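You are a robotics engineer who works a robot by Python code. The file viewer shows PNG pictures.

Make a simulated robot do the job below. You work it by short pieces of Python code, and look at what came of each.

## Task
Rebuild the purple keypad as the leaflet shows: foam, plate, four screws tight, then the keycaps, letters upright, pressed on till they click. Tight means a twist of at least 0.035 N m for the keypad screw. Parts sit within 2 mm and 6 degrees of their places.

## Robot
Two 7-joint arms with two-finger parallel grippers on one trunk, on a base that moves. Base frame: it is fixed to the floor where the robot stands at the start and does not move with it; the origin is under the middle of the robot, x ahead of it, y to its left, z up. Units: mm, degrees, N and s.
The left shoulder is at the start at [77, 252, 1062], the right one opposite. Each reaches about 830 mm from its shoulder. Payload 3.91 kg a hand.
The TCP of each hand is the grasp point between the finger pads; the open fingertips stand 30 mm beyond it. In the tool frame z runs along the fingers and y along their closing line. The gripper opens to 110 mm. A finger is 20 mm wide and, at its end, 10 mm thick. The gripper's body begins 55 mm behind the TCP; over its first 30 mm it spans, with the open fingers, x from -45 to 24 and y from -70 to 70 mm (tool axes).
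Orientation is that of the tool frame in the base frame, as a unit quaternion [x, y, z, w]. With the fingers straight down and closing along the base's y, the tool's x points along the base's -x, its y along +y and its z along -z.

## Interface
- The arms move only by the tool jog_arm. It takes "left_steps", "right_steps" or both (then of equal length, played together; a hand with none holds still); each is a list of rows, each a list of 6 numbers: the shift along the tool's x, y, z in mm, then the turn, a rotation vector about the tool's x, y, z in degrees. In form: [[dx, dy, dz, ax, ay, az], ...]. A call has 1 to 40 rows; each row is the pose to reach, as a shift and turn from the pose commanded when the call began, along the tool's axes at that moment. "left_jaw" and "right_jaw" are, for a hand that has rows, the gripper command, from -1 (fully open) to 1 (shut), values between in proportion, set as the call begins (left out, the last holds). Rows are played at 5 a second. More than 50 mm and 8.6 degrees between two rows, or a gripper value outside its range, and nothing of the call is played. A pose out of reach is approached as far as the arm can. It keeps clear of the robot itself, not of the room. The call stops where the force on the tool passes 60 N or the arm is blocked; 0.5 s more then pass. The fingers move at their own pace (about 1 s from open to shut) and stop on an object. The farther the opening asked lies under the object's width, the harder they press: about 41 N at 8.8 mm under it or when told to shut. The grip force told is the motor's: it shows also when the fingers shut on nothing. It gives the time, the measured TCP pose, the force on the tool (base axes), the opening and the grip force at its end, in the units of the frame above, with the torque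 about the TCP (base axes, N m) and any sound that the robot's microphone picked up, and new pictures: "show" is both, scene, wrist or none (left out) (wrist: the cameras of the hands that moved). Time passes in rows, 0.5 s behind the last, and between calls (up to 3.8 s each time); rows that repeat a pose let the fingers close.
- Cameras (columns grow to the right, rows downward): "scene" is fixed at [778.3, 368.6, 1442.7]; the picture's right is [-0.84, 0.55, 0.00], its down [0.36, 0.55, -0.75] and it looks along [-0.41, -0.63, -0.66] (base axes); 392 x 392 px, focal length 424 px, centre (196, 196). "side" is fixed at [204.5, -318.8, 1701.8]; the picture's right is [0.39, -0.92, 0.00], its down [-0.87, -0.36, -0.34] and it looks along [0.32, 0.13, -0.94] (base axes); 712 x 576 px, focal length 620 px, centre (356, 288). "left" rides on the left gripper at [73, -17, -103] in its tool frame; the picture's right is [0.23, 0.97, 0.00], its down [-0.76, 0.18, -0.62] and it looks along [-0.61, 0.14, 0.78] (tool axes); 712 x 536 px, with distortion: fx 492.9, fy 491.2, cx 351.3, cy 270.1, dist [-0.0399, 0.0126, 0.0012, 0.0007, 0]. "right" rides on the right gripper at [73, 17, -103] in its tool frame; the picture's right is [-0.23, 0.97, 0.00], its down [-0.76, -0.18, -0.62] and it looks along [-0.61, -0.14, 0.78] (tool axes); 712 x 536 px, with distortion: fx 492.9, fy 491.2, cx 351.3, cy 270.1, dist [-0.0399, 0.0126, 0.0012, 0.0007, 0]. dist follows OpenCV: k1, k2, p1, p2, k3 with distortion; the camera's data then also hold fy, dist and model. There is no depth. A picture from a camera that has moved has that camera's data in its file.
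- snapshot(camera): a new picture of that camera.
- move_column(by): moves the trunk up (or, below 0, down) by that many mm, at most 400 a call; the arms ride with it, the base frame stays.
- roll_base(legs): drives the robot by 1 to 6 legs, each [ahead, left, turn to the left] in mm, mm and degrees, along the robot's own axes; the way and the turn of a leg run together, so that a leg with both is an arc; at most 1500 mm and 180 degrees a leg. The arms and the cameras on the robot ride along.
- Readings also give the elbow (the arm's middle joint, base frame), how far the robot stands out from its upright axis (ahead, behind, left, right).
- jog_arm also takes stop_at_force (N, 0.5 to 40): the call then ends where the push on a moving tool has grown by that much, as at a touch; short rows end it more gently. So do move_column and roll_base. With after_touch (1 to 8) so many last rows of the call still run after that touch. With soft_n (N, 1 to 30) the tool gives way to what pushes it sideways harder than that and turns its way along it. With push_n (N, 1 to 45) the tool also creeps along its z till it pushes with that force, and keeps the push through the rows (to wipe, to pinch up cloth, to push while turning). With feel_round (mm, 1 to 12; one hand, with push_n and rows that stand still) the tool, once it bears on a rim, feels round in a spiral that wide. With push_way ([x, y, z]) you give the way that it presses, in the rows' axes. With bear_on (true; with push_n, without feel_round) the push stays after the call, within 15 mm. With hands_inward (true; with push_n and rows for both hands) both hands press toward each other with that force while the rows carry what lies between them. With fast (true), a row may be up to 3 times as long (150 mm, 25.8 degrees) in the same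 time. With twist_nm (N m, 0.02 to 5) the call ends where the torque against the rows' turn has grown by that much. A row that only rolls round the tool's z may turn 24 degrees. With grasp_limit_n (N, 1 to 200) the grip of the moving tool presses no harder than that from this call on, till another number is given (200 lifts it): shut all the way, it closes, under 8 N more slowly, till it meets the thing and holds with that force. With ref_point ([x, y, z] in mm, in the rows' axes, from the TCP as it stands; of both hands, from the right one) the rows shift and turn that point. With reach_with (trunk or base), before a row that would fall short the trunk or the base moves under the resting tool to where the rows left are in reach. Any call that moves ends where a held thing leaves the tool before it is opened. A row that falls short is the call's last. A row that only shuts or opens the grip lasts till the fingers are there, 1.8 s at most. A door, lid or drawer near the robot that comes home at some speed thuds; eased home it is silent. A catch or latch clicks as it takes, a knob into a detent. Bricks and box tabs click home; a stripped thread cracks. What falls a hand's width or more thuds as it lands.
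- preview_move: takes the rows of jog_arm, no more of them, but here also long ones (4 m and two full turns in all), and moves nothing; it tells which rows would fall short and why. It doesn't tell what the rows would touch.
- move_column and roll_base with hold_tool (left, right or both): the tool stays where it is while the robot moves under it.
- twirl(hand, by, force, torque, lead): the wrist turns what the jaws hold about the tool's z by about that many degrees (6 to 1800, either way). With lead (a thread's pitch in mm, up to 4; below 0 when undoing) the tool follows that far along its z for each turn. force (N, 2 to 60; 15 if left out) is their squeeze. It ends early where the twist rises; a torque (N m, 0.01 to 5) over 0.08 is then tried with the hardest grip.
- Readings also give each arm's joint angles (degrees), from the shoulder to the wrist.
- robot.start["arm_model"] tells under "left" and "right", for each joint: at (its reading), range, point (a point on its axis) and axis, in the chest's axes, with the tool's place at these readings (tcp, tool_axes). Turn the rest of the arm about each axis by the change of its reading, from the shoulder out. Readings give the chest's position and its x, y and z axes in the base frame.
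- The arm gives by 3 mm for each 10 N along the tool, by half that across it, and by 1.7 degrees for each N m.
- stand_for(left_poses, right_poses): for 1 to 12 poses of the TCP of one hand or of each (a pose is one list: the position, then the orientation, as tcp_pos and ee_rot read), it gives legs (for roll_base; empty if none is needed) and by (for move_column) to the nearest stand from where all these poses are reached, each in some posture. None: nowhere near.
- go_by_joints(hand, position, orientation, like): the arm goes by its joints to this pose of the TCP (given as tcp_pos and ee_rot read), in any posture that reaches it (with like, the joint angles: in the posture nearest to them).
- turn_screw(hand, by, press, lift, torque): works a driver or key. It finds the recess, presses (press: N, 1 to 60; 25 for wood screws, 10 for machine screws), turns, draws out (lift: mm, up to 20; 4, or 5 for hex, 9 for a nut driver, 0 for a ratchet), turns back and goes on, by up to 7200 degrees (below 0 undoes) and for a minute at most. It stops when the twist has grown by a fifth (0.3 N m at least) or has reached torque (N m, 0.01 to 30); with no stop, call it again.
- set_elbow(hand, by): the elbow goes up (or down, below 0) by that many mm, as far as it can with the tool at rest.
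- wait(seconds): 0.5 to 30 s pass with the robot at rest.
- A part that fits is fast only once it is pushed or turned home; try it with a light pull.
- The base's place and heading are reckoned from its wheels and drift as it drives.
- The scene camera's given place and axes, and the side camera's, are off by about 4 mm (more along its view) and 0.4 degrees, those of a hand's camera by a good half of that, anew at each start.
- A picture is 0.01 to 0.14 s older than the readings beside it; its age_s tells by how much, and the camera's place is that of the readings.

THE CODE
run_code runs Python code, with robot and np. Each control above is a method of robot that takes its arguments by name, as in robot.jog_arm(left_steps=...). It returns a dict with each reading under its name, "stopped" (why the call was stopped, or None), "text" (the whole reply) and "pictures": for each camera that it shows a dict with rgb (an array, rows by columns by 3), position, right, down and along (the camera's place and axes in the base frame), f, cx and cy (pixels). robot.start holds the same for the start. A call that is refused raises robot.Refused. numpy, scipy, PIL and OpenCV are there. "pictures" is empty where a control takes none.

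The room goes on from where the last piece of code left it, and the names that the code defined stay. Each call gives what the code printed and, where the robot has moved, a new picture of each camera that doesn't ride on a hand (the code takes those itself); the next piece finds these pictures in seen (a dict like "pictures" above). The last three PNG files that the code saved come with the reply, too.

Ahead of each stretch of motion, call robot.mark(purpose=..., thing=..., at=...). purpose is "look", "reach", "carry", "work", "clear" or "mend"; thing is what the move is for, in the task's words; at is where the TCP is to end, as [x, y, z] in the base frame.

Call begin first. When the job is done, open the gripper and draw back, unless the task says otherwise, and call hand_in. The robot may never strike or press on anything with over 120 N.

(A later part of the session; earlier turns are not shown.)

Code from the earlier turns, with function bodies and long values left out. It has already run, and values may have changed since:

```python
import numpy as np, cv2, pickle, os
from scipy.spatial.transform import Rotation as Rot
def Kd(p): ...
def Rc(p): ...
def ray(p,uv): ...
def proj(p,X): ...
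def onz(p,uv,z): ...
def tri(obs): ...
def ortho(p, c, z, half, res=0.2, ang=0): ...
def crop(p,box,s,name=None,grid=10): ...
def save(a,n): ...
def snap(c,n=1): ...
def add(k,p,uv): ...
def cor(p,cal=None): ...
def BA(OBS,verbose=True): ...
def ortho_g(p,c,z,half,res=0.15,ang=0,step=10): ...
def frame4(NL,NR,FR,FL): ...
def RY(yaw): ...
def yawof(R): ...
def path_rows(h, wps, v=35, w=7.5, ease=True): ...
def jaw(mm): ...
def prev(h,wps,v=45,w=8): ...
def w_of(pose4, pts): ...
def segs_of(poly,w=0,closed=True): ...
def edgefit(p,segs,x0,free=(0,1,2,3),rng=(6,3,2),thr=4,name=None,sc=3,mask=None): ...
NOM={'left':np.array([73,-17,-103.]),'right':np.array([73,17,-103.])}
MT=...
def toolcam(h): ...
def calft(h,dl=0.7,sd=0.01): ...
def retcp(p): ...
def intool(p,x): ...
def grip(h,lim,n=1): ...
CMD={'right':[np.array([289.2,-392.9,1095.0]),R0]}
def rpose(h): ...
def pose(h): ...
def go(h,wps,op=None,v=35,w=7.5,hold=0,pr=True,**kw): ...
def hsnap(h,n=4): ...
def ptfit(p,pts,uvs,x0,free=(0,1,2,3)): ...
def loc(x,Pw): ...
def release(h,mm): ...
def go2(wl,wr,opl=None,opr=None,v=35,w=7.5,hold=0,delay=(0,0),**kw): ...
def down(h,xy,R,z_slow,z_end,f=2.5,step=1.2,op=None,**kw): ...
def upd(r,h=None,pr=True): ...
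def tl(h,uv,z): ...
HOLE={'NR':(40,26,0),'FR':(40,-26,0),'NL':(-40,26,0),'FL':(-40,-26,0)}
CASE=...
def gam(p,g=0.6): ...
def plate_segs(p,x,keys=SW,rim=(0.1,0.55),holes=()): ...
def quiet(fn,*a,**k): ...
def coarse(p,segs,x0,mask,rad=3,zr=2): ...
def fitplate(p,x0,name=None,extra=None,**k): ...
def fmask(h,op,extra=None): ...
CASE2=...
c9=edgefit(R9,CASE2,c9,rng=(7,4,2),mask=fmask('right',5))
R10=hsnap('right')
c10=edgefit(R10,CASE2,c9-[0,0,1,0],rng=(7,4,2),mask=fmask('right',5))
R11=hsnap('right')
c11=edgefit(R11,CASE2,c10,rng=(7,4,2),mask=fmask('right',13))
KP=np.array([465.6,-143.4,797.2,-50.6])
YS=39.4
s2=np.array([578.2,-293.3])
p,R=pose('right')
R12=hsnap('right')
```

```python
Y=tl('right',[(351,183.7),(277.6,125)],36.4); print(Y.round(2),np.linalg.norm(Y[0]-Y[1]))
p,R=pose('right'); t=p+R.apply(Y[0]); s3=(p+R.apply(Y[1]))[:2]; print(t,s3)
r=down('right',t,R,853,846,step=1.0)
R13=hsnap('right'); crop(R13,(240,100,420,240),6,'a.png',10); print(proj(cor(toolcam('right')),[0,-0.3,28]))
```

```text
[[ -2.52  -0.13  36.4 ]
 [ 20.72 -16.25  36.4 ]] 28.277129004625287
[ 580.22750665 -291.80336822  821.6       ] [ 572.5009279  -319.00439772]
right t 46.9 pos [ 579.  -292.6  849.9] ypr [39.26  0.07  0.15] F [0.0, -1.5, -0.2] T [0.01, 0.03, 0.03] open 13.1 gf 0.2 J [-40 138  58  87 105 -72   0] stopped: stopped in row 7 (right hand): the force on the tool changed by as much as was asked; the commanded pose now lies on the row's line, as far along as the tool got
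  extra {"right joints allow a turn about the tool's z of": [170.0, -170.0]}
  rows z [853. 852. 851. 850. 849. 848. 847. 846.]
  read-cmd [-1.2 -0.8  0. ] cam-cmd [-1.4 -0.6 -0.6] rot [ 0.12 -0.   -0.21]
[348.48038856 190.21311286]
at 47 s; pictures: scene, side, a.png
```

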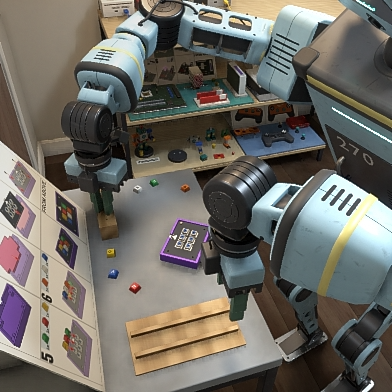

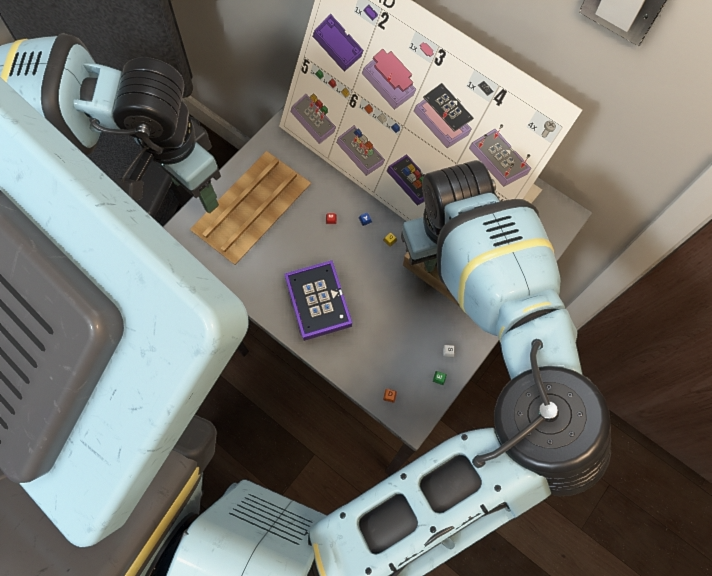

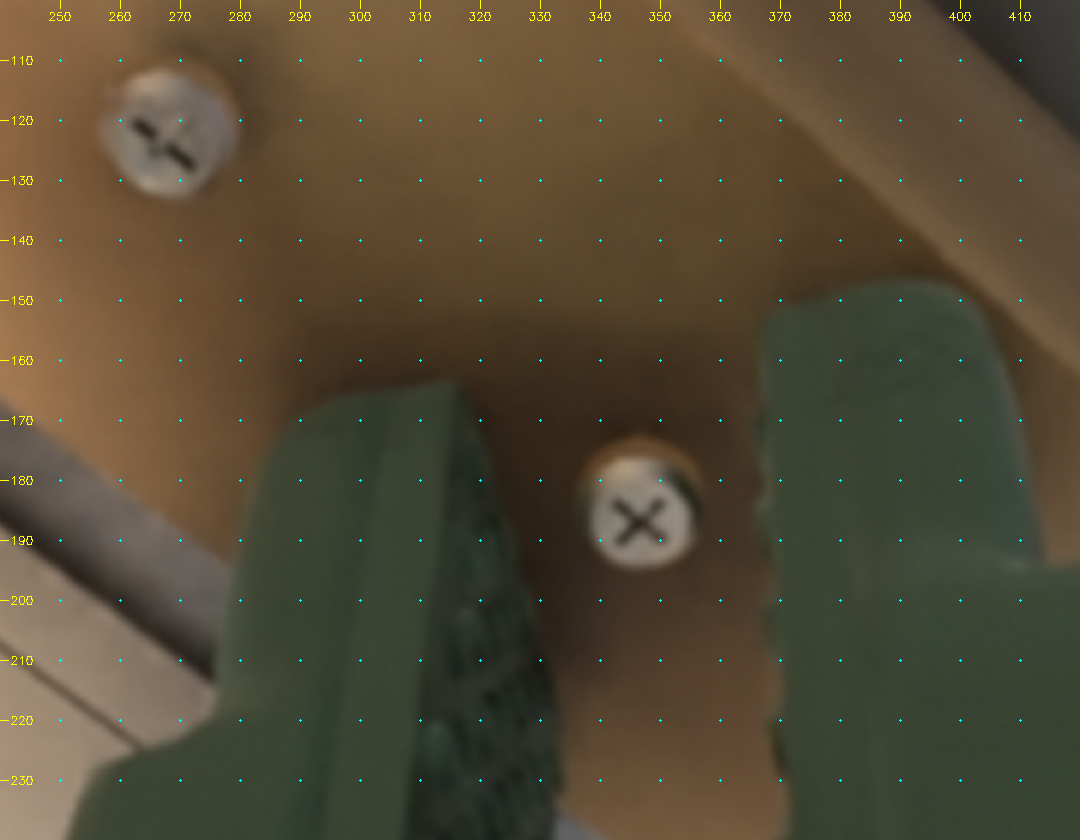

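```python
def carry_screw(hole,tipx,yaw=None):
    r=grip('right',10)
    assert 3.5<r['right_opening']<6
    t=w_of(KP,HOLE[hole])-RY(YS).apply([tipx,0,0])
    robot.mark(purpose='carry',thing='screw',at=[float(t[0]),float(t[1]),831.5])
    p,R=pose('right')
    r=go('right',[(p+[0,0,13],R)],v=6,pr=False)
    d=(t-p)*[1,1,0]; d/=np.linalg.norm(d)
    r=go('right',[(p+[0,0,20]+d*(5 if yaw is None else 25),R),((t[0]-12*d[0],t[1]-12*d[1],866),YS),((t[0],t[1],856),YS),((t[0],t[1],843),YS)],v=28,hold=2)
    return hsnap('right')
R14=carry_screw('FR',1.2)
crop(gam(R14),(100,60,460,340),4,'a.png',20); crop(gam(R14),(300,130,390,220),10,'b.png')
```

```text
right t 48.1 pos [ 579.  -292.6  849.9] ypr [39.26  0.07  0.15] F [1.0, 0.5, 0.3] T [0.04, 0.0, -0.03] open 5.1 gf 11.3 J [-40 138  58  88 105 -72   0] stopped: None
  extra {'left_mean force': [0.07, 0.22, -0.36], 'right_mean force': [0.06, 0.03, 0.11], "right joints allow a turn about the tool's z of": [170.0, -170.0]}
right t 51.8 pos [ 419.5 -148.1  842.8] ypr [39.26  0.    0.  ] F [0.0, -0.3, 0.6] T [0.02, -0.01, 0.0] open 5.1 gf 10.6 J [-41 142  65 123  94 -71  43] stopped: None
  extra {'left_mean force': [0.15, -0.04, -0.17], 'right_mean force': [-0.35, 0.18, -0.13], "right joints allow a turn about the tool's z of": [130.0, -210.0]}
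  read-cmd [ 0.4 -0.2 -0.2] cam-cmd [-1.   0.1 -0.3] rot [ 0.11  0.01 -0.26]
at 52 s; pictures: scene, side, a.png, b.png
```

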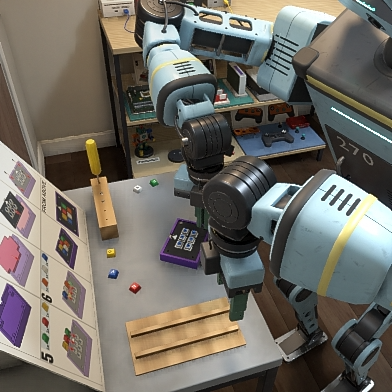

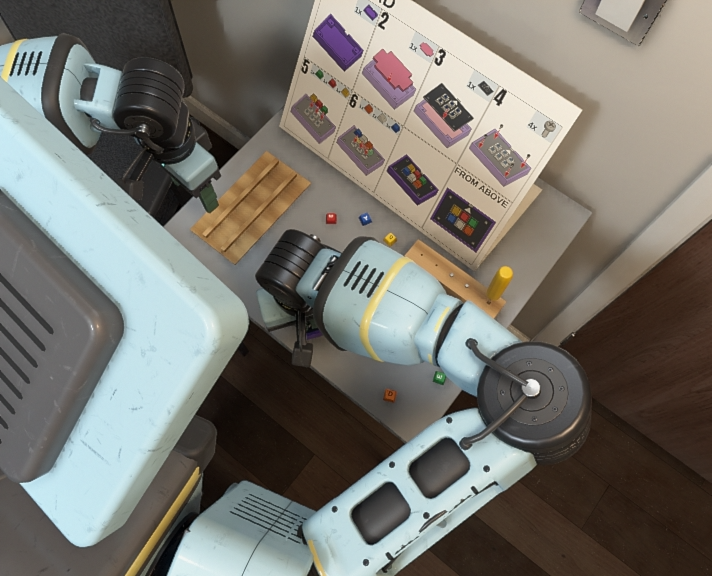

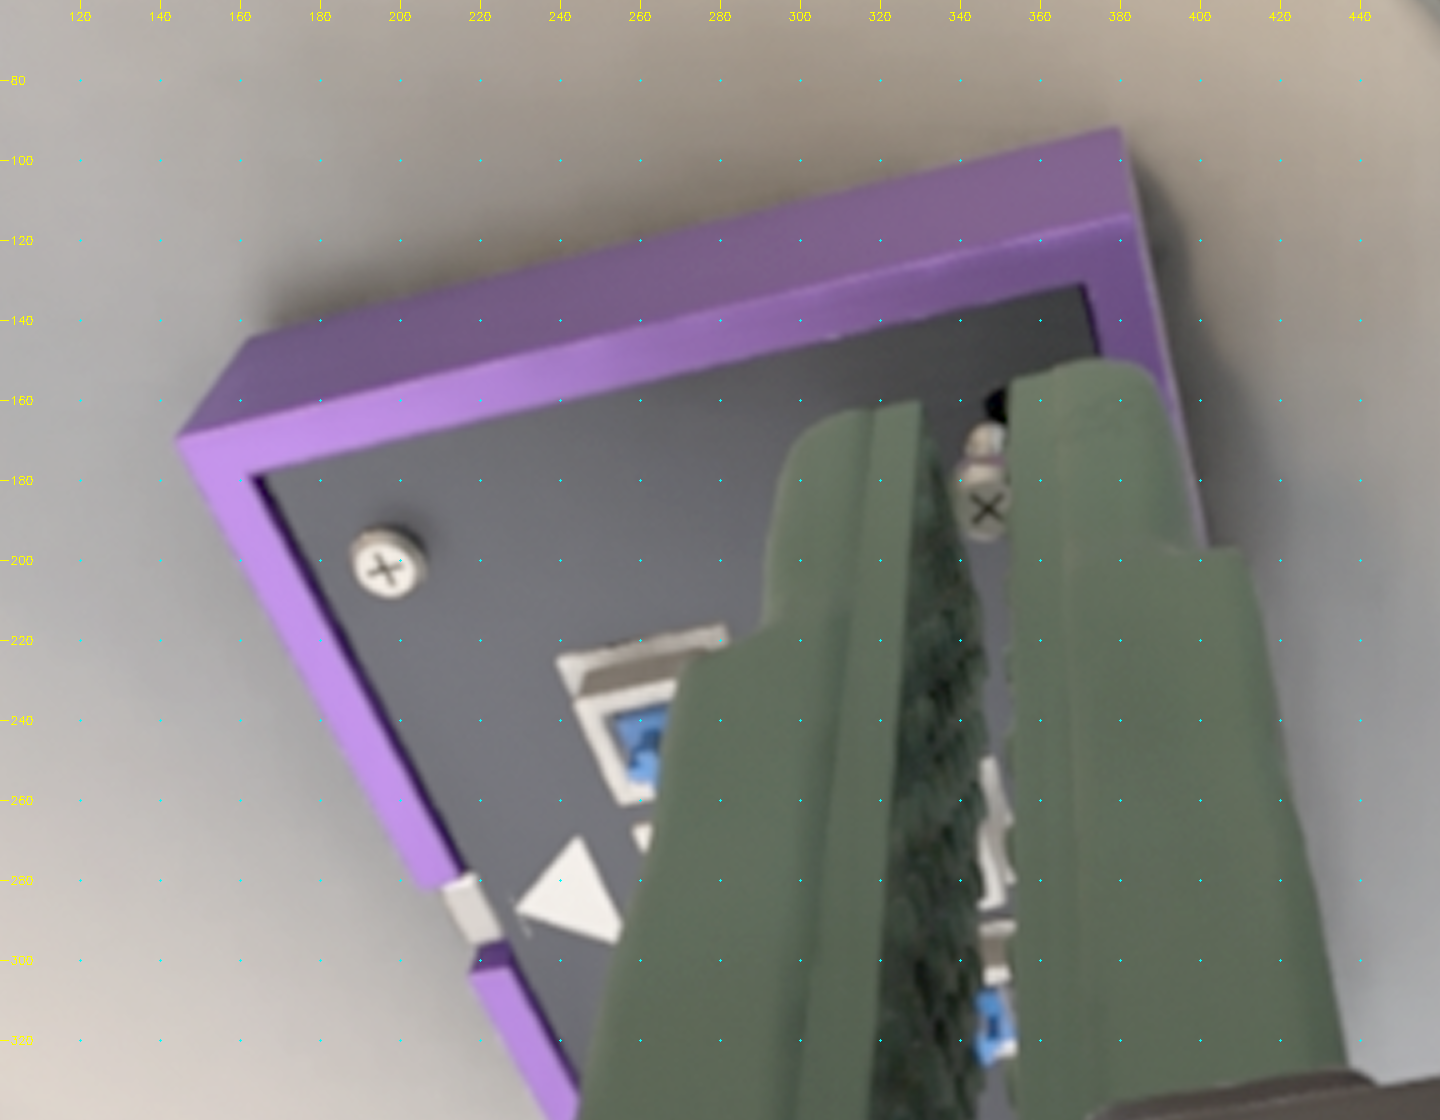

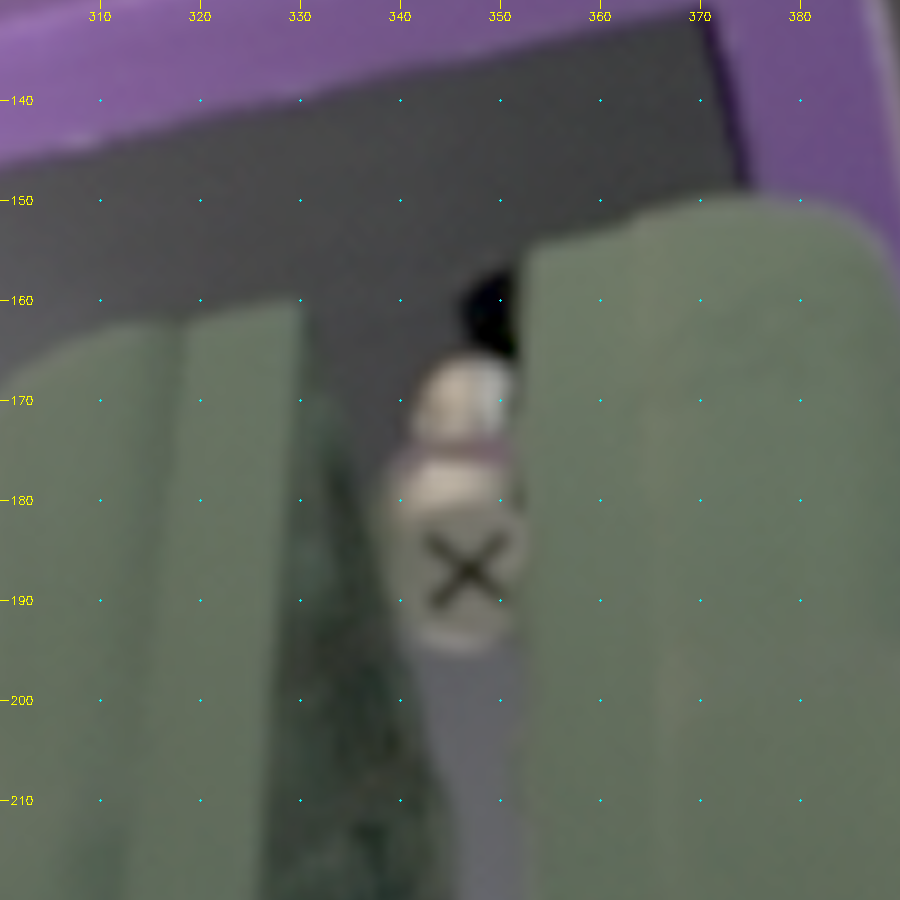

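```python
def fitcase(p,x0,extra=None,name=None):
    m=fmask(p['cam'],p['open'],extra); x=coarse(p,CASE2+CASE[5:],x0,m,zr=1)
    x,txt=quiet(edgefit,p,CASE2+CASE[5:],x,rng=(3,2,1.5),mask=m,name=name); print(txt[:txt.find('seg')]); return x
def hole_t(p,c,k): return intool(p,np.r_[w_of(c,HOLE[k]),0])[:3]
c14=fitcase(R14,KP); h_=hole_t(R14,c14,'FR'); tip=tl('right',(346.7,170),38); ph=tl('right',(351.3,161.5),h_[2]); print(h_,'tip',tip.round(2),'plate hole',ph.round(2))
for hh in (3,4,5,6): print(hh,loc(c14,onz(cor(R14),(196.5,202),c14[2]+hh)).round(2))
p,R=pose('right'); d=ph-tip; d[2]=h_[2]-40
r=go('right',[(p+R.apply(d),R)],v=4,hold=1)
R15=hsnap('right'); c15=fitcase(R15,c14); print(hole_t(R15,c15,'FR')); crop(gam(R15),(300,130,390,220),10,'b.png')
```

```text
fit [ 465.08 -142.05  798.69  -50.35] n 311 mad 0.13 
[ 0.86  1.2  44.31] tip [ 1.55 -0.54 38.  ] plate hole [ 1.01  0.79 44.31]
3 [39.36 27.01  3.  ]
4 [39.85 26.53  4.  ]
5 [40.34 26.04  5.  ]
6 [40.83 25.55  6.  ]
right t 52.6 pos [ 418.5 -146.7  839.8] ypr [39.26  0.    0.  ] F [-0.1, -0.6, -0.5] T [0.01, 0.03, -0.04] open 5.1 gf 10.7 J [-41 143  65 123  94 -70  43] stopped: None
  extra {"right joints allow a turn about the tool's z of": [130.0, -210.0]}
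  read-cmd [-0.2 -0.1  1.1] cam-cmd [-0.6 -0.4 -0.1] rot [ 0.07  0.03 -0.27]
fit [ 464.84 -141.95  797.99  -50.37] n 309 mad 0.13 
[ 1.51  0.12 40.7 ]
at 53 s; pictures: scene, side, b.png
```

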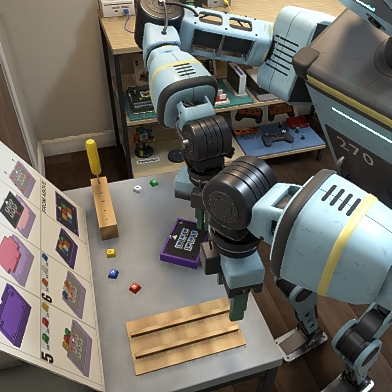

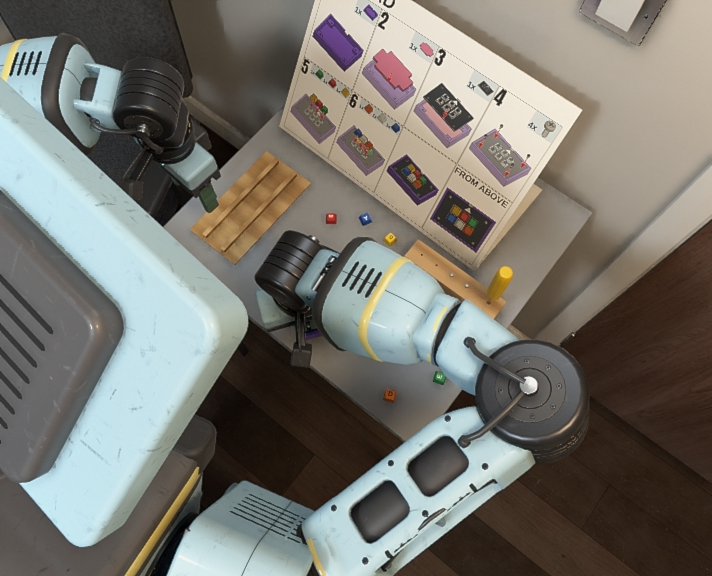

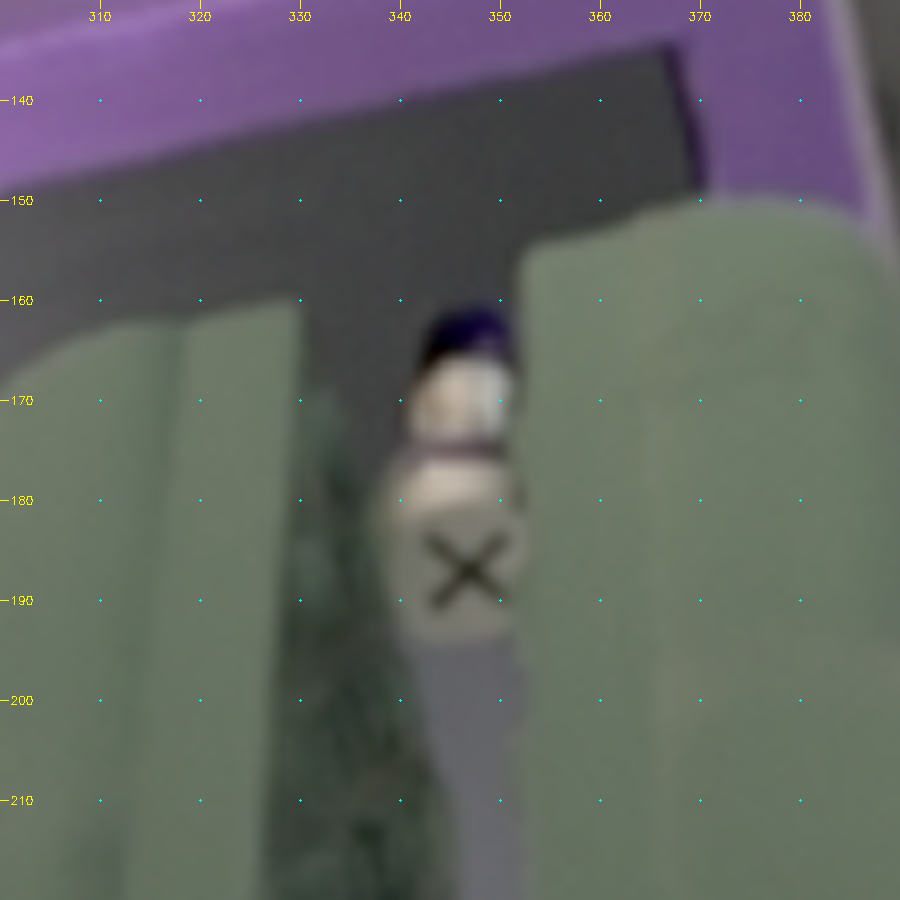

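```python
p,R=pose('right')
r=go('right',[(p+R.apply([0,0.25,1.5]),R),(p+R.apply([0,0.3,6.2]),R)],v=1.3,hold=1,stop_at_force=2.5)
R16=hsnap('right'); c16=fitcase(R16,c15); print(hole_t(R16,c16,'FR')); crop(gam(R16),(300,130,390,220),10,'b.png')
```

```text
right t 54.3 pos [ 419.4 -148.2  834.9] ypr [39.26  0.07  0.15] F [-0.5, 0.8, -0.1] T [0.01, 0.0, 0.0] open 5.1 gf 10.9 J [-41 143  64 123  93 -70  43] stopped: stopped in row 6 (right hand): the force on the tool changed by as much as was asked; the commanded pose now lies on the row's line, as far along as the tool got
  extra {"right joints allow a turn about the tool's z of": [130.0, -210.0]}
  read-cmd [0. 0. 0.] cam-cmd [-1.7  1.  -1.8] rot [ 0.1   0.   -0.21]
fit [ 465.87 -143.56  798.92  -50.35] n 306 mad 0.13 
[ 1.26 -0.09 35.98]
at 54 s; pictures: scene, side, b.png
```

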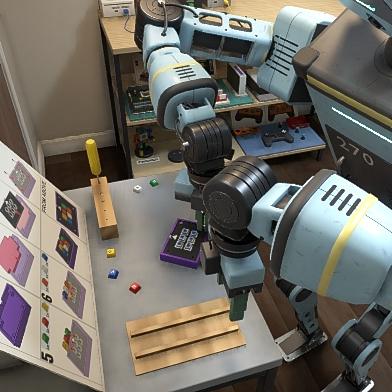

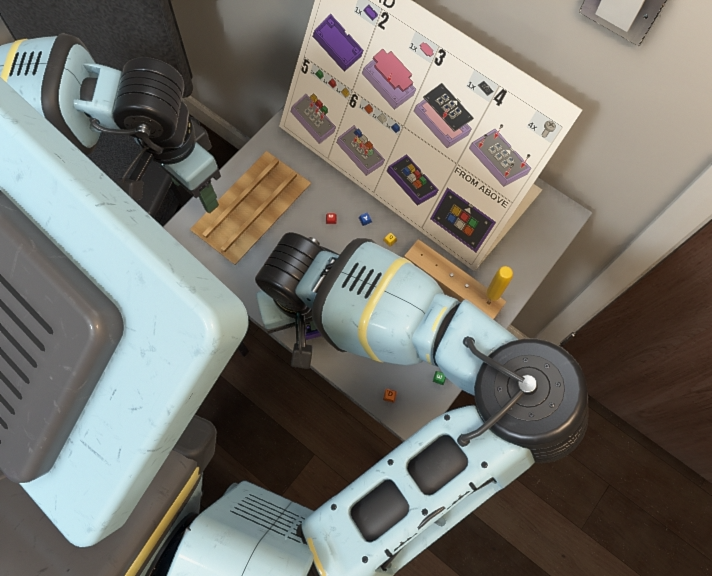

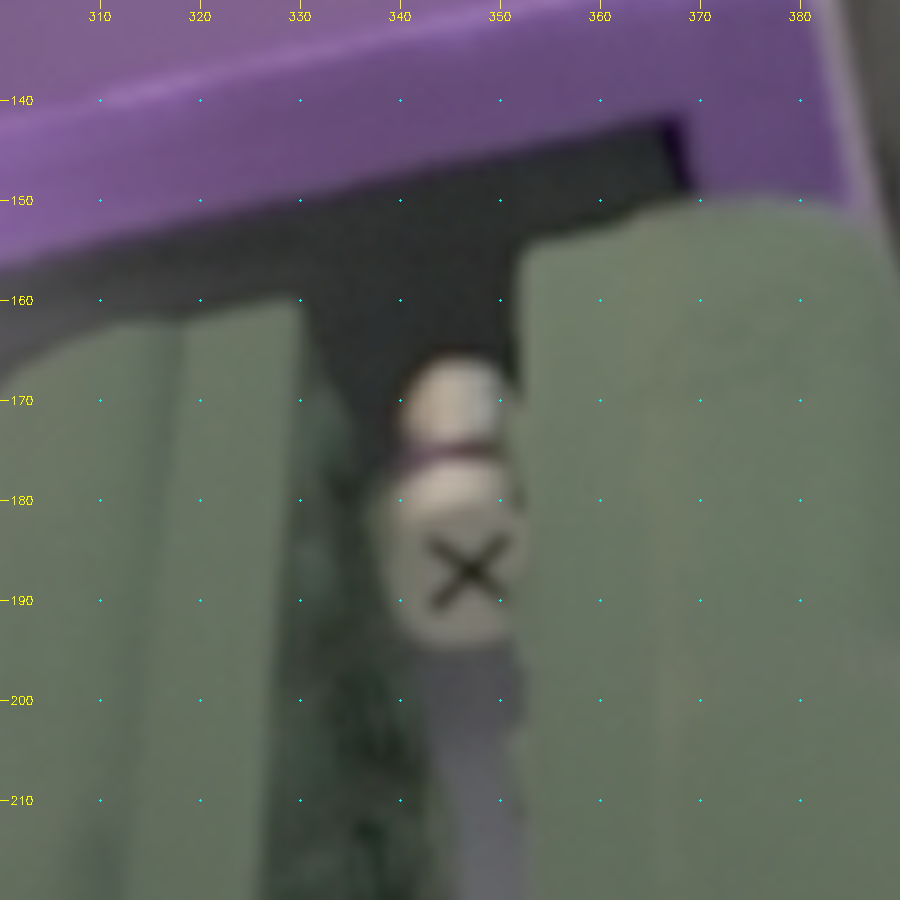

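```python
tip=tl('right',(345.7,170.2),36.3); print(tip,tl('right',(347,187),26))
p,R=pose('right')
r=go('right',[(p+R.apply([0,0,-1.2]),R),(p+R.apply([-1.0,0.2,-1.6]),R)],v=1.3,hold=1)
R17=hsnap('right'); c17=fitcase(R17,c16); print(hole_t(R17,c17,'FR')); crop(gam(R17),(300,130,390,220),10,'b.png')
```

```text
[ 2.39224289 -0.63354589 36.3       ] [ 2.20265195 -0.20648747 26.        ]
right t 55.1 pos [ 418.4 -146.4  836.8] ypr [39.26  0.    0.  ] F [0.6, 0.7, -0.1] T [-0.01, 0.0, 0.0] open 5.1 gf 10.9 J [-41 143  65 123  93 -70  44] stopped: None
  extra {"right joints allow a turn about the tool's z of": [130.0, -210.0]}
  read-cmd [-1.6  1.   0.3] cam-cmd [-2.3  0.4 -0.4] rot [ 0.06 -0.02 -0.27]
fit [ 466.69 -144.07  799.1   -50.36] n 309 mad 0.13 
[ 1.95 -1.19 37.4 ]
at 55 s; pictures: scene, side, b.png
```

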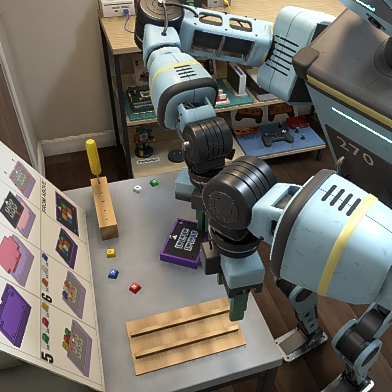

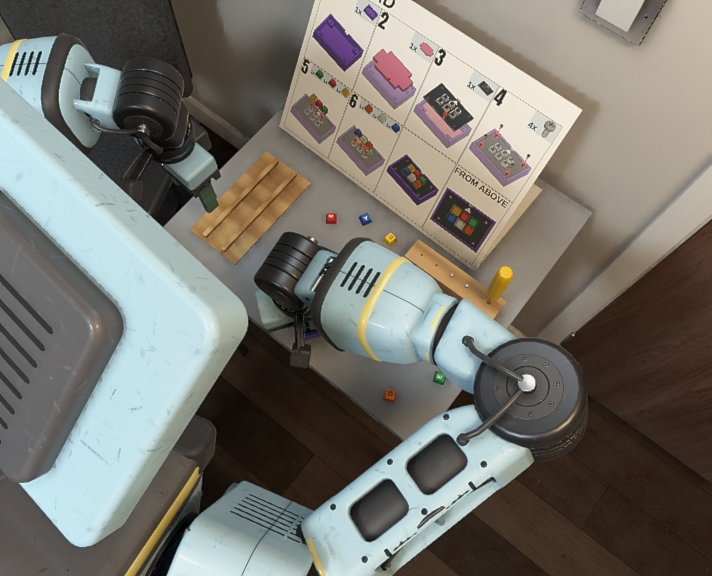

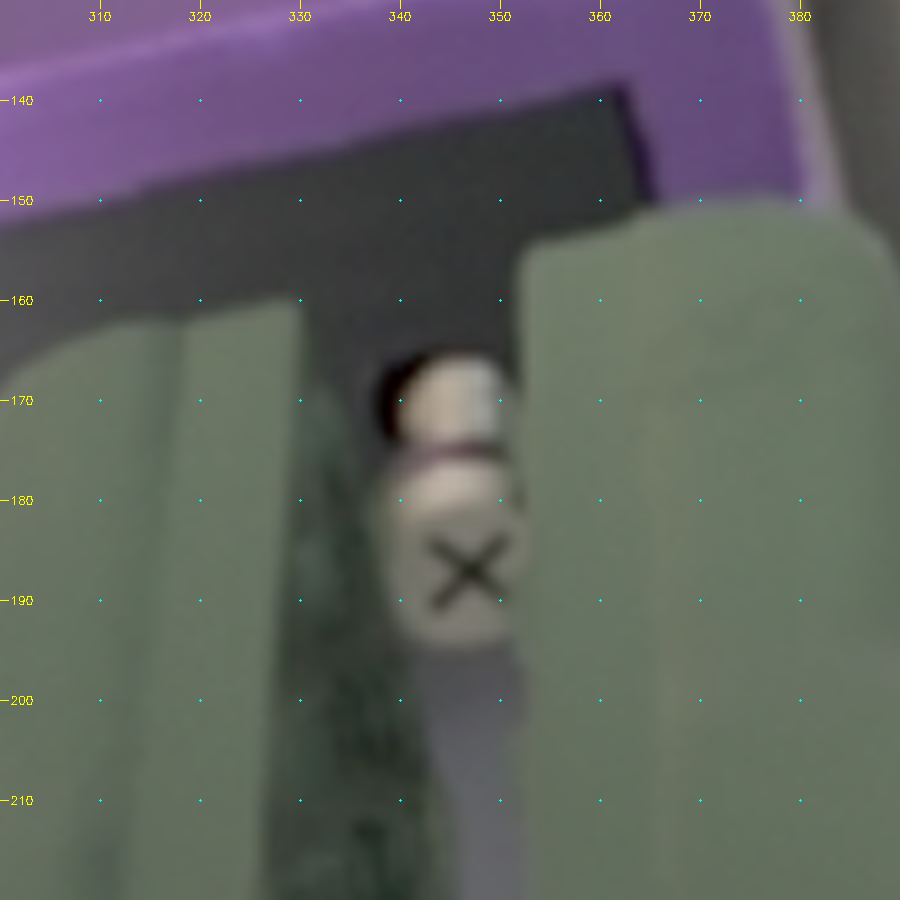

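```python
p,R=pose('right')
r=go('right',[(p+R.apply([-0.4,-0.9,0.7]),R)],v=2,hold=2)
R17=hsnap('right'); c17=fitcase(R17,c17); print(hole_t(R17,c17,'FR')); crop(gam(R17),(300,130,390,220),10,'b.png')
```

```text
right t 55.8 pos [ 418.9 -147.   835.3] ypr [39.26  0.07  0.15] F [0.2, -1.1, 0.3] T [0.0, -0.01, -0.04] open 5.1 gf 10.4 J [-41 143  65 123  93 -70  43] stopped: None
  extra {'left_mean force': [0.46, -0.08, -0.07], 'right_mean force': [0.0, 0.09, -0.39], "right joints allow a turn about the tool's z of": [130.0, -210.0]}
  read-cmd [-2.   0.9 -0.5] cam-cmd [-1.6  0.4 -0.8] rot [ 0.09  0.03 -0.21]
fit [ 466.71 -143.93  798.3   -50.37] n 309 mad 0.12 
[ 2.23 -0.18 37.5 ]
at 56 s; pictures: scene, side, b.png
```

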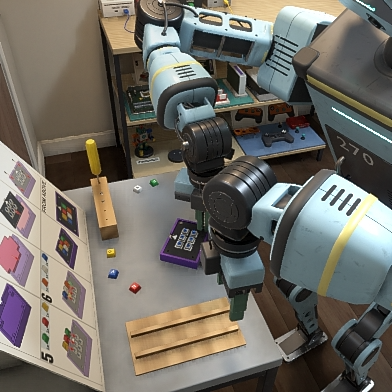

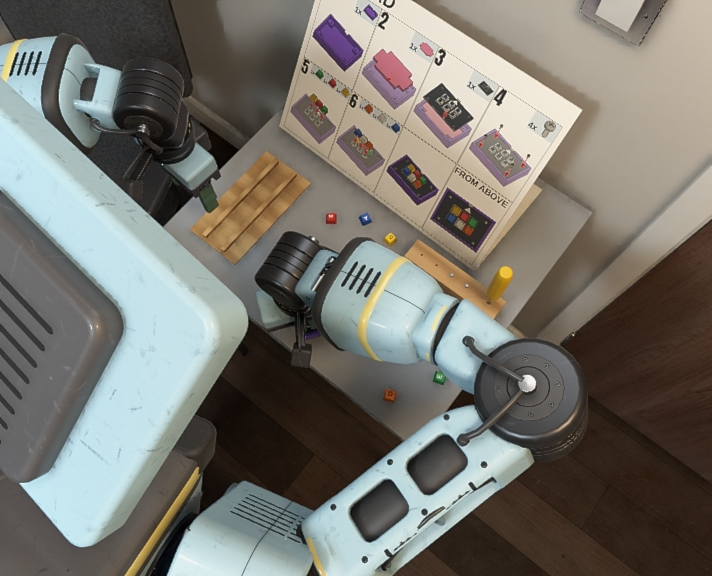

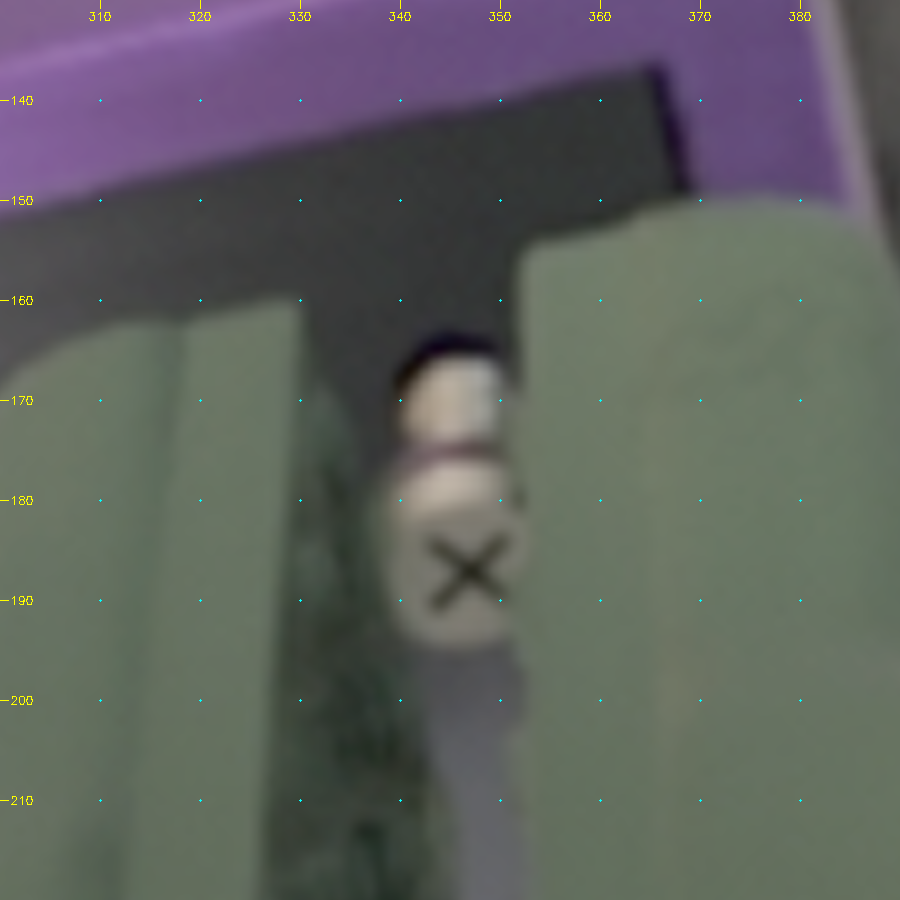

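```python
p,R=pose('right')
r=go('right',[(p+R.apply([0,0.1,3.7]),R)],v=1.1,hold=1,stop_at_force=2.5)
R18=hsnap('right'); c18=fitcase(R18,c17); print(hole_t(R18,c18,'FR')); crop(gam(R18),(300,130,390,220),10,'b.png')
```

```text
right t 57.2 pos [ 419.8 -145.8  832. ] ypr [39.26  0.07  0.15] F [0.5, 0.4, -0.5] T [0.0, -0.01, -0.01] open 5.1 gf 10.6 J [-42 143  64 123  93 -70  43] stopped: None
  extra {"right joints allow a turn about the tool's z of": [130.0, -210.0]}
  read-cmd [-1.1  2.  -0.1] cam-cmd [-2.4  2.3 -2. ] rot [ 0.17  0.05 -0.26]
fit [ 465.93 -144.7   798.14  -50.3 ] n 308 mad 0.13 
[ 3.36 -0.44 33.96]
at 57 s; pictures: scene, side, b.png
```

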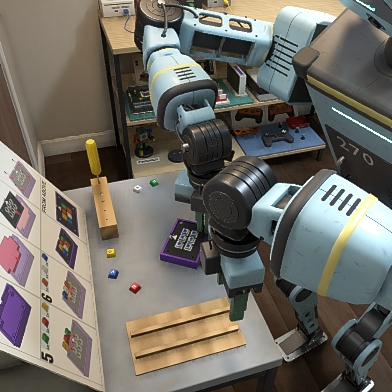

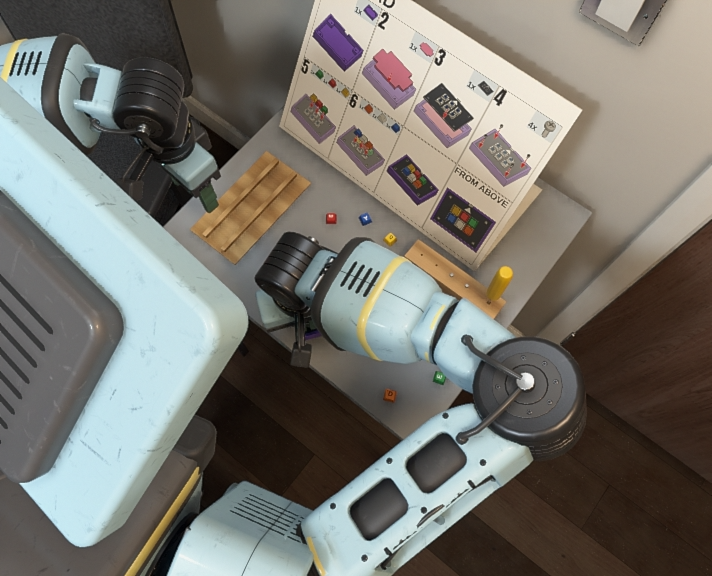

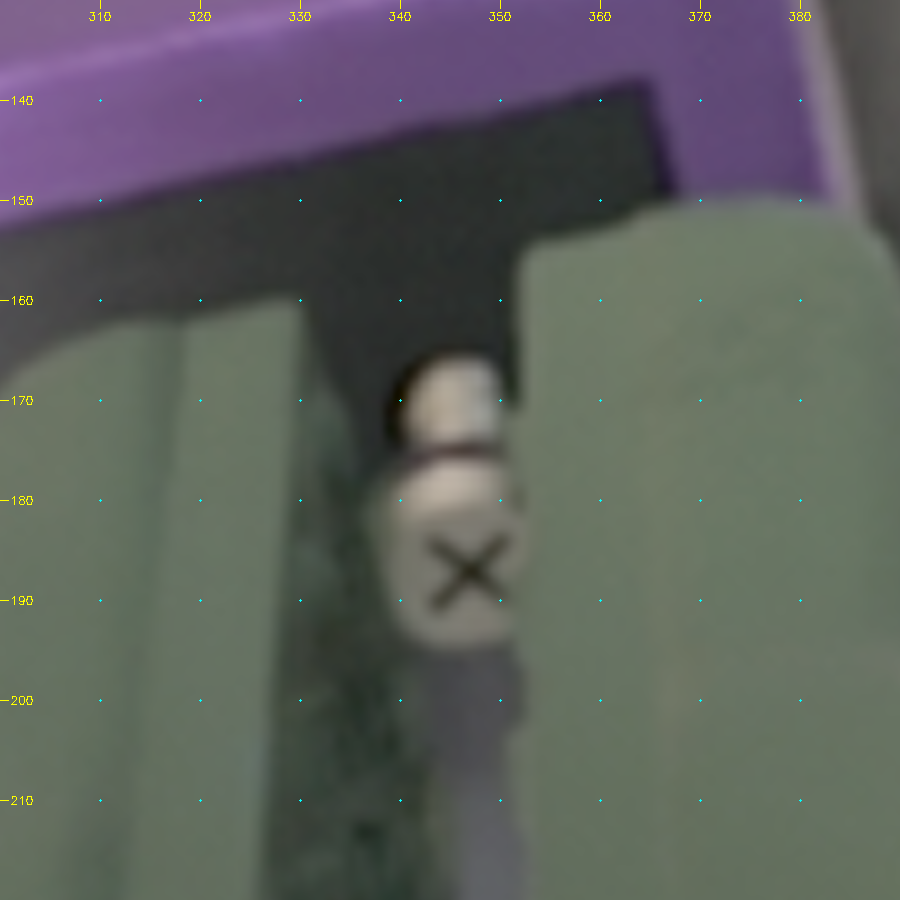

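```python
robot.mark(purpose='clear',thing='screw',at=[419.5,-147,852])
r=release('right',13)
R19=hsnap('right'); c19=fitcase(R19,c18); print(hole_t(R19,c19,'FR')); crop(gam(R19),(120,100,400,240),5,'b.png')
for hh in (4.5,6.5): print(hh,proj(cor(R19),w_of(c19,[[40,-26,hh],[40,26,hh]])).round(1).tolist())
```

```text
right t 57.8 pos [ 419.8 -145.7  831.9] ypr [39.26  0.07  0.15] F [-0.4, -1.1, -0.3] T [-0.01, 0.01, 0.02] open 13.1 gf 0.0 J [-42 143  64 123  93 -70  43] stopped: None
  extra {'left_mean force': [-0.22, -0.21, -0.02], 'right_mean force': [-0.26, -0.1, 0.06], "right joints allow a turn about the tool's z of": [130.0, -210.0]}
  read-cmd [-1.1  2.1 -0.2] cam-cmd [-2.4  2.3 -2. ] rot [ 0.17  0.05 -0.26]
fit [ 466.07 -144.72  798.34  -50.31] n 290 mad 0.12 
[ 3.26 -0.54 33.76]
4.5 [[345.1, 178.6], [180.6, 214.3]]
6.5 [[345.0, 181.9], [178.8, 217.8]]
at 58 s; pictures: scene, side, b.png
```

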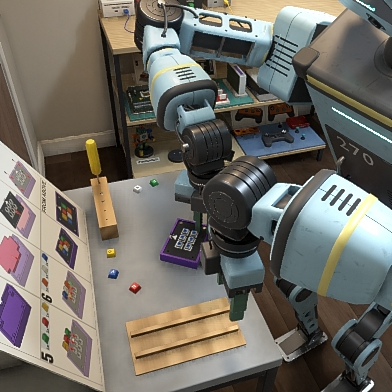

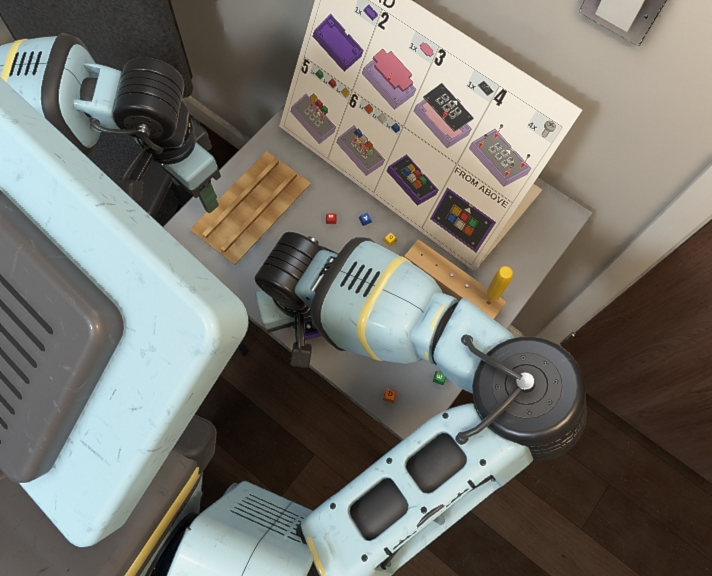

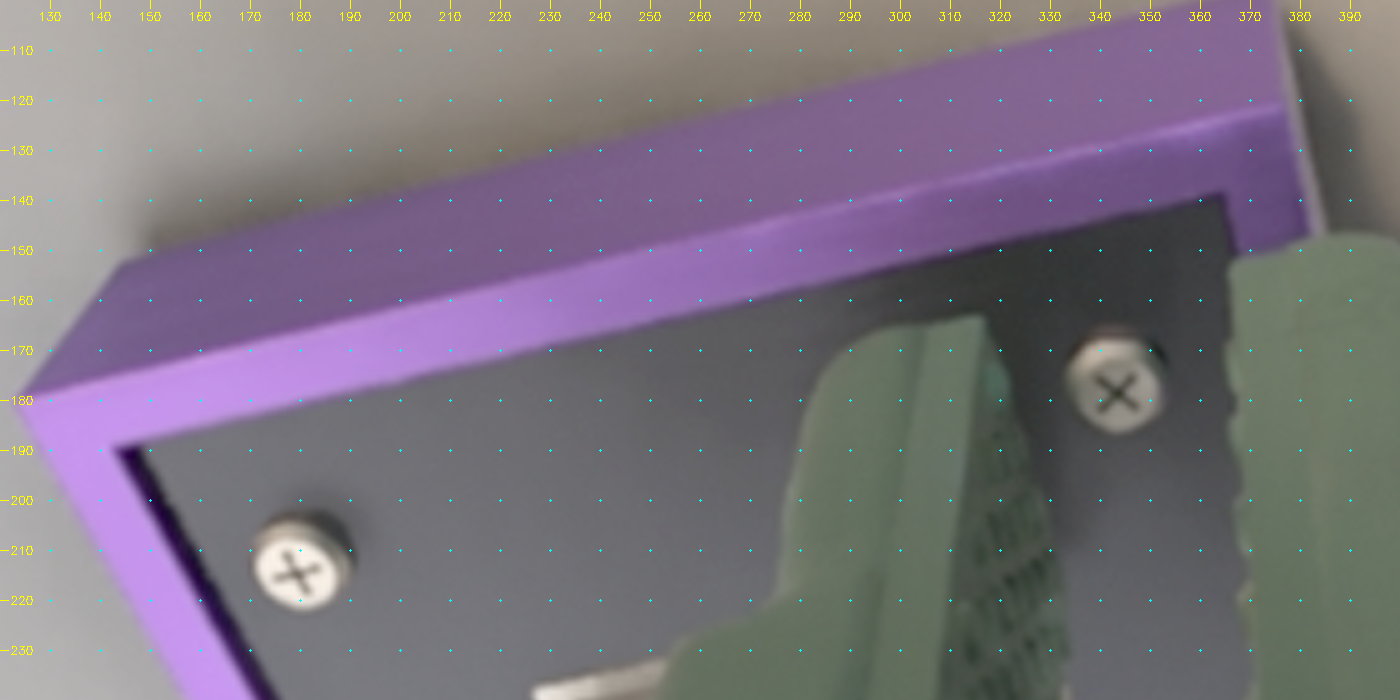

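```python
def sync(h):
    p=snap(h); Rr=Rot.from_matrix(Rc(p).T@MT[h]); pr=p['position']-Rr.apply(NOM[h]); d=(pr+rpose(h)[0])/2-CMD[h][0]; CMD[h][0]=CMD[h][0]+d; return d
d=sync('right'); KP=np.r_[c19[:3]+d,c19[3]]; print(KP); YS=39.6
s3=np.array([571.0,-320.0])
robot.mark(purpose='reach',thing='screw',at=[571,-320,850])
p,R=pose('right')
r=go('right',[(p+[0,0,22],R),(p+[14,-14,44],YS),((s3[0]-9,s3[1]+10,874),YS),((*s3,868),YS),((*s3,858),YS)],v=30,hold=1)
R20=hsnap('right'); crop(R20,(220,40,460,260),5,'a.png',20); print(proj(cor(R20),[*s3,823.5]))
```

```text
[ 464.33405587 -142.55270862  797.25973078  -50.30917957]
right t 60.4 pos [ 571.1 -320.6  858.3] ypr [39.26  0.07  0.15] F [-0.2, -0.4, 0.0] T [0.04, 0.0, 0.02] open 13.1 gf 0.1 J [-42 132  64  89 102 -76  -2] stopped: None
  extra {"right joints allow a turn about the tool's z of": [180.0, -170.0]}
  read-cmd [ 0.1 -0.6  0.3] cam-cmd [ 1.  -1.3 -1.1] rot [ 0.17  0.1  -0.3 ]
[349.53135091 179.45367013]
at 60 s; pictures: scene, side, a.png
```

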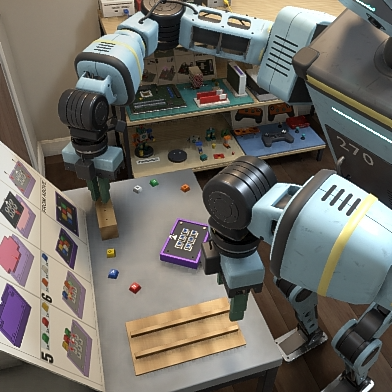

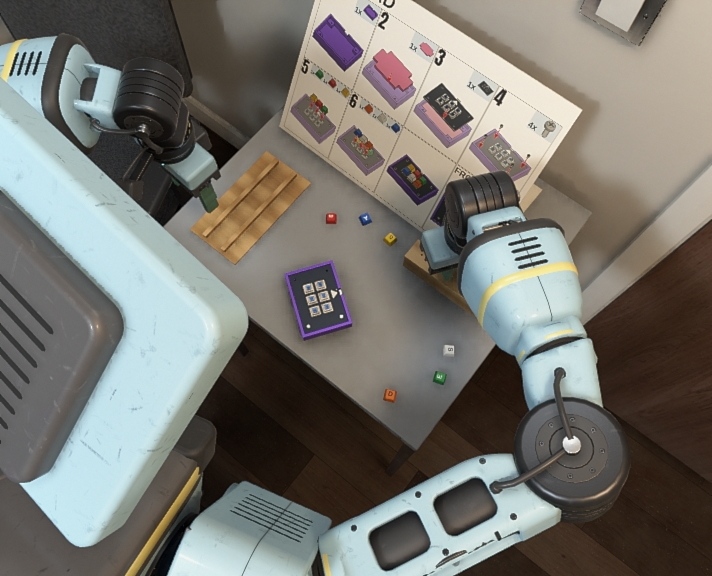

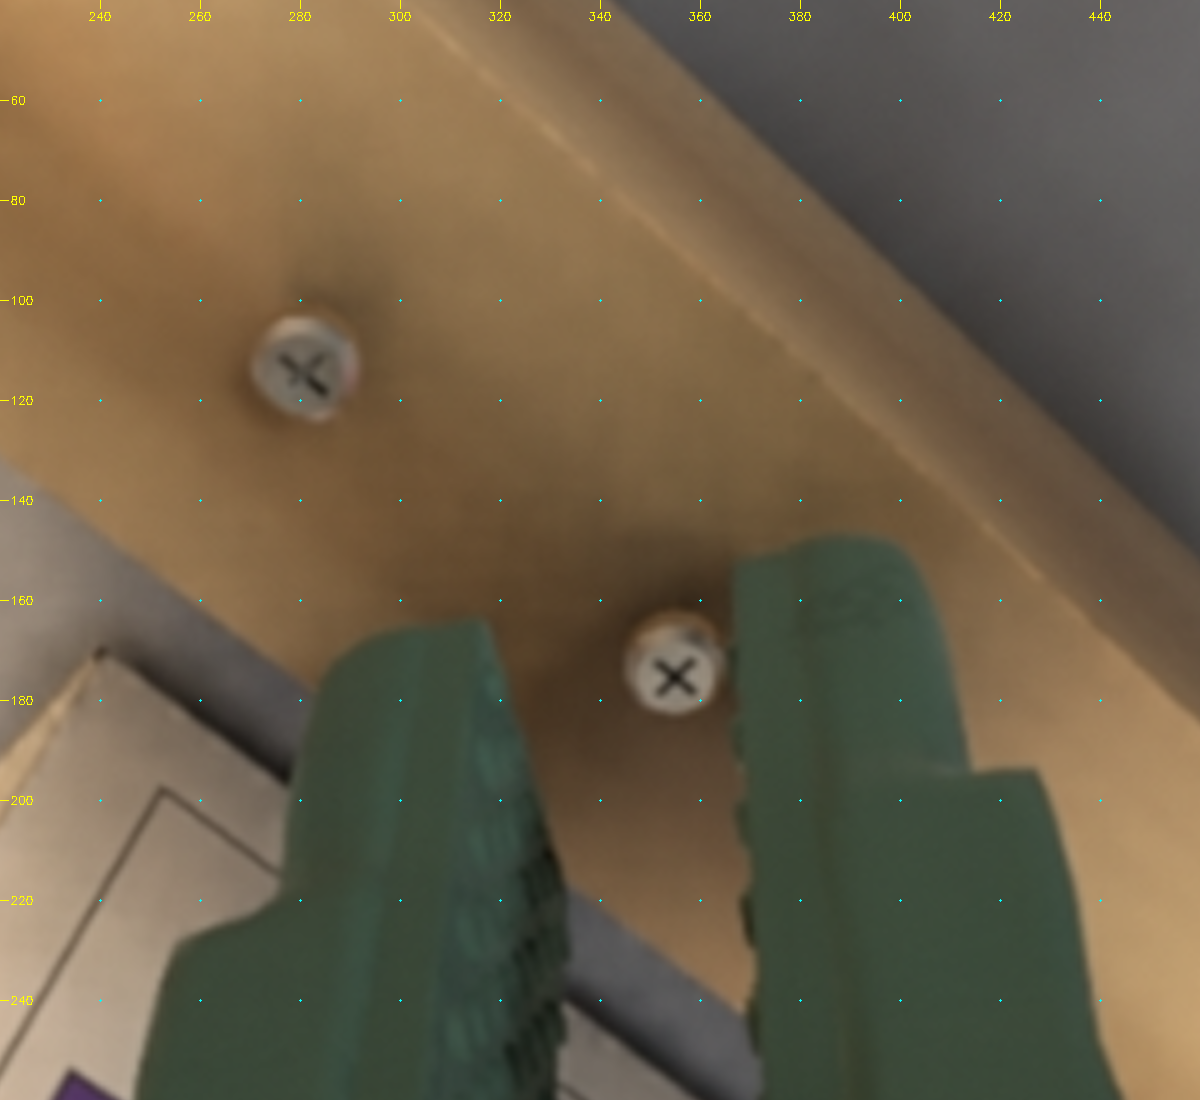

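```python
Y=tl('right',[(355,175.3),(281,114.5)],34.4); print(Y.round(2),np.linalg.norm(Y[0]-Y[1]))
p,R=pose('right'); t=p+R.apply(Y[0]+[0,0.3,0]); s4=(p+R.apply(Y[1]))[:2]; print(t,s4)
r=down('right',t,R,853,846,step=1.0)
R21=hsnap('right'); crop(R21,(240,100,420,240),6,'a.png',10); crop(R21,(0,0,712,420),2,'b.png',50)
```

```text
[[  1.04   1.93  34.4 ]
 [ 24.12 -13.88  34.4 ]] 27.980698755676904
[ 568.77422914 -318.94269463  823.6       ] [ 561.26342178 -346.07362865]
right t 62.6 pos [ 570.  -319.9  849.3] ypr [39.73  0.07  0.15] F [0.5, -0.8, 0.1] T [-0.01, 0.01, -0.01] open 13.1 gf 0.0 J [-42 132  63  89 101 -75  -2] stopped: stopped in row 8 (right hand): the force on the tool changed by as much as was asked; the commanded pose now lies on the row's line, as far along as the tool got
  extra {"right joints allow a turn about the tool's z of": [180.0, -170.0]}
  rows z [853. 852. 851. 850. 849. 848. 847. 846.]
  read-cmd [ 1.2 -1.   0. ] cam-cmd [ 0.9 -0.   0. ] rot [0.02 0.07 0.06]
at 63 s; pictures: scene, side, a.png, b.png
```

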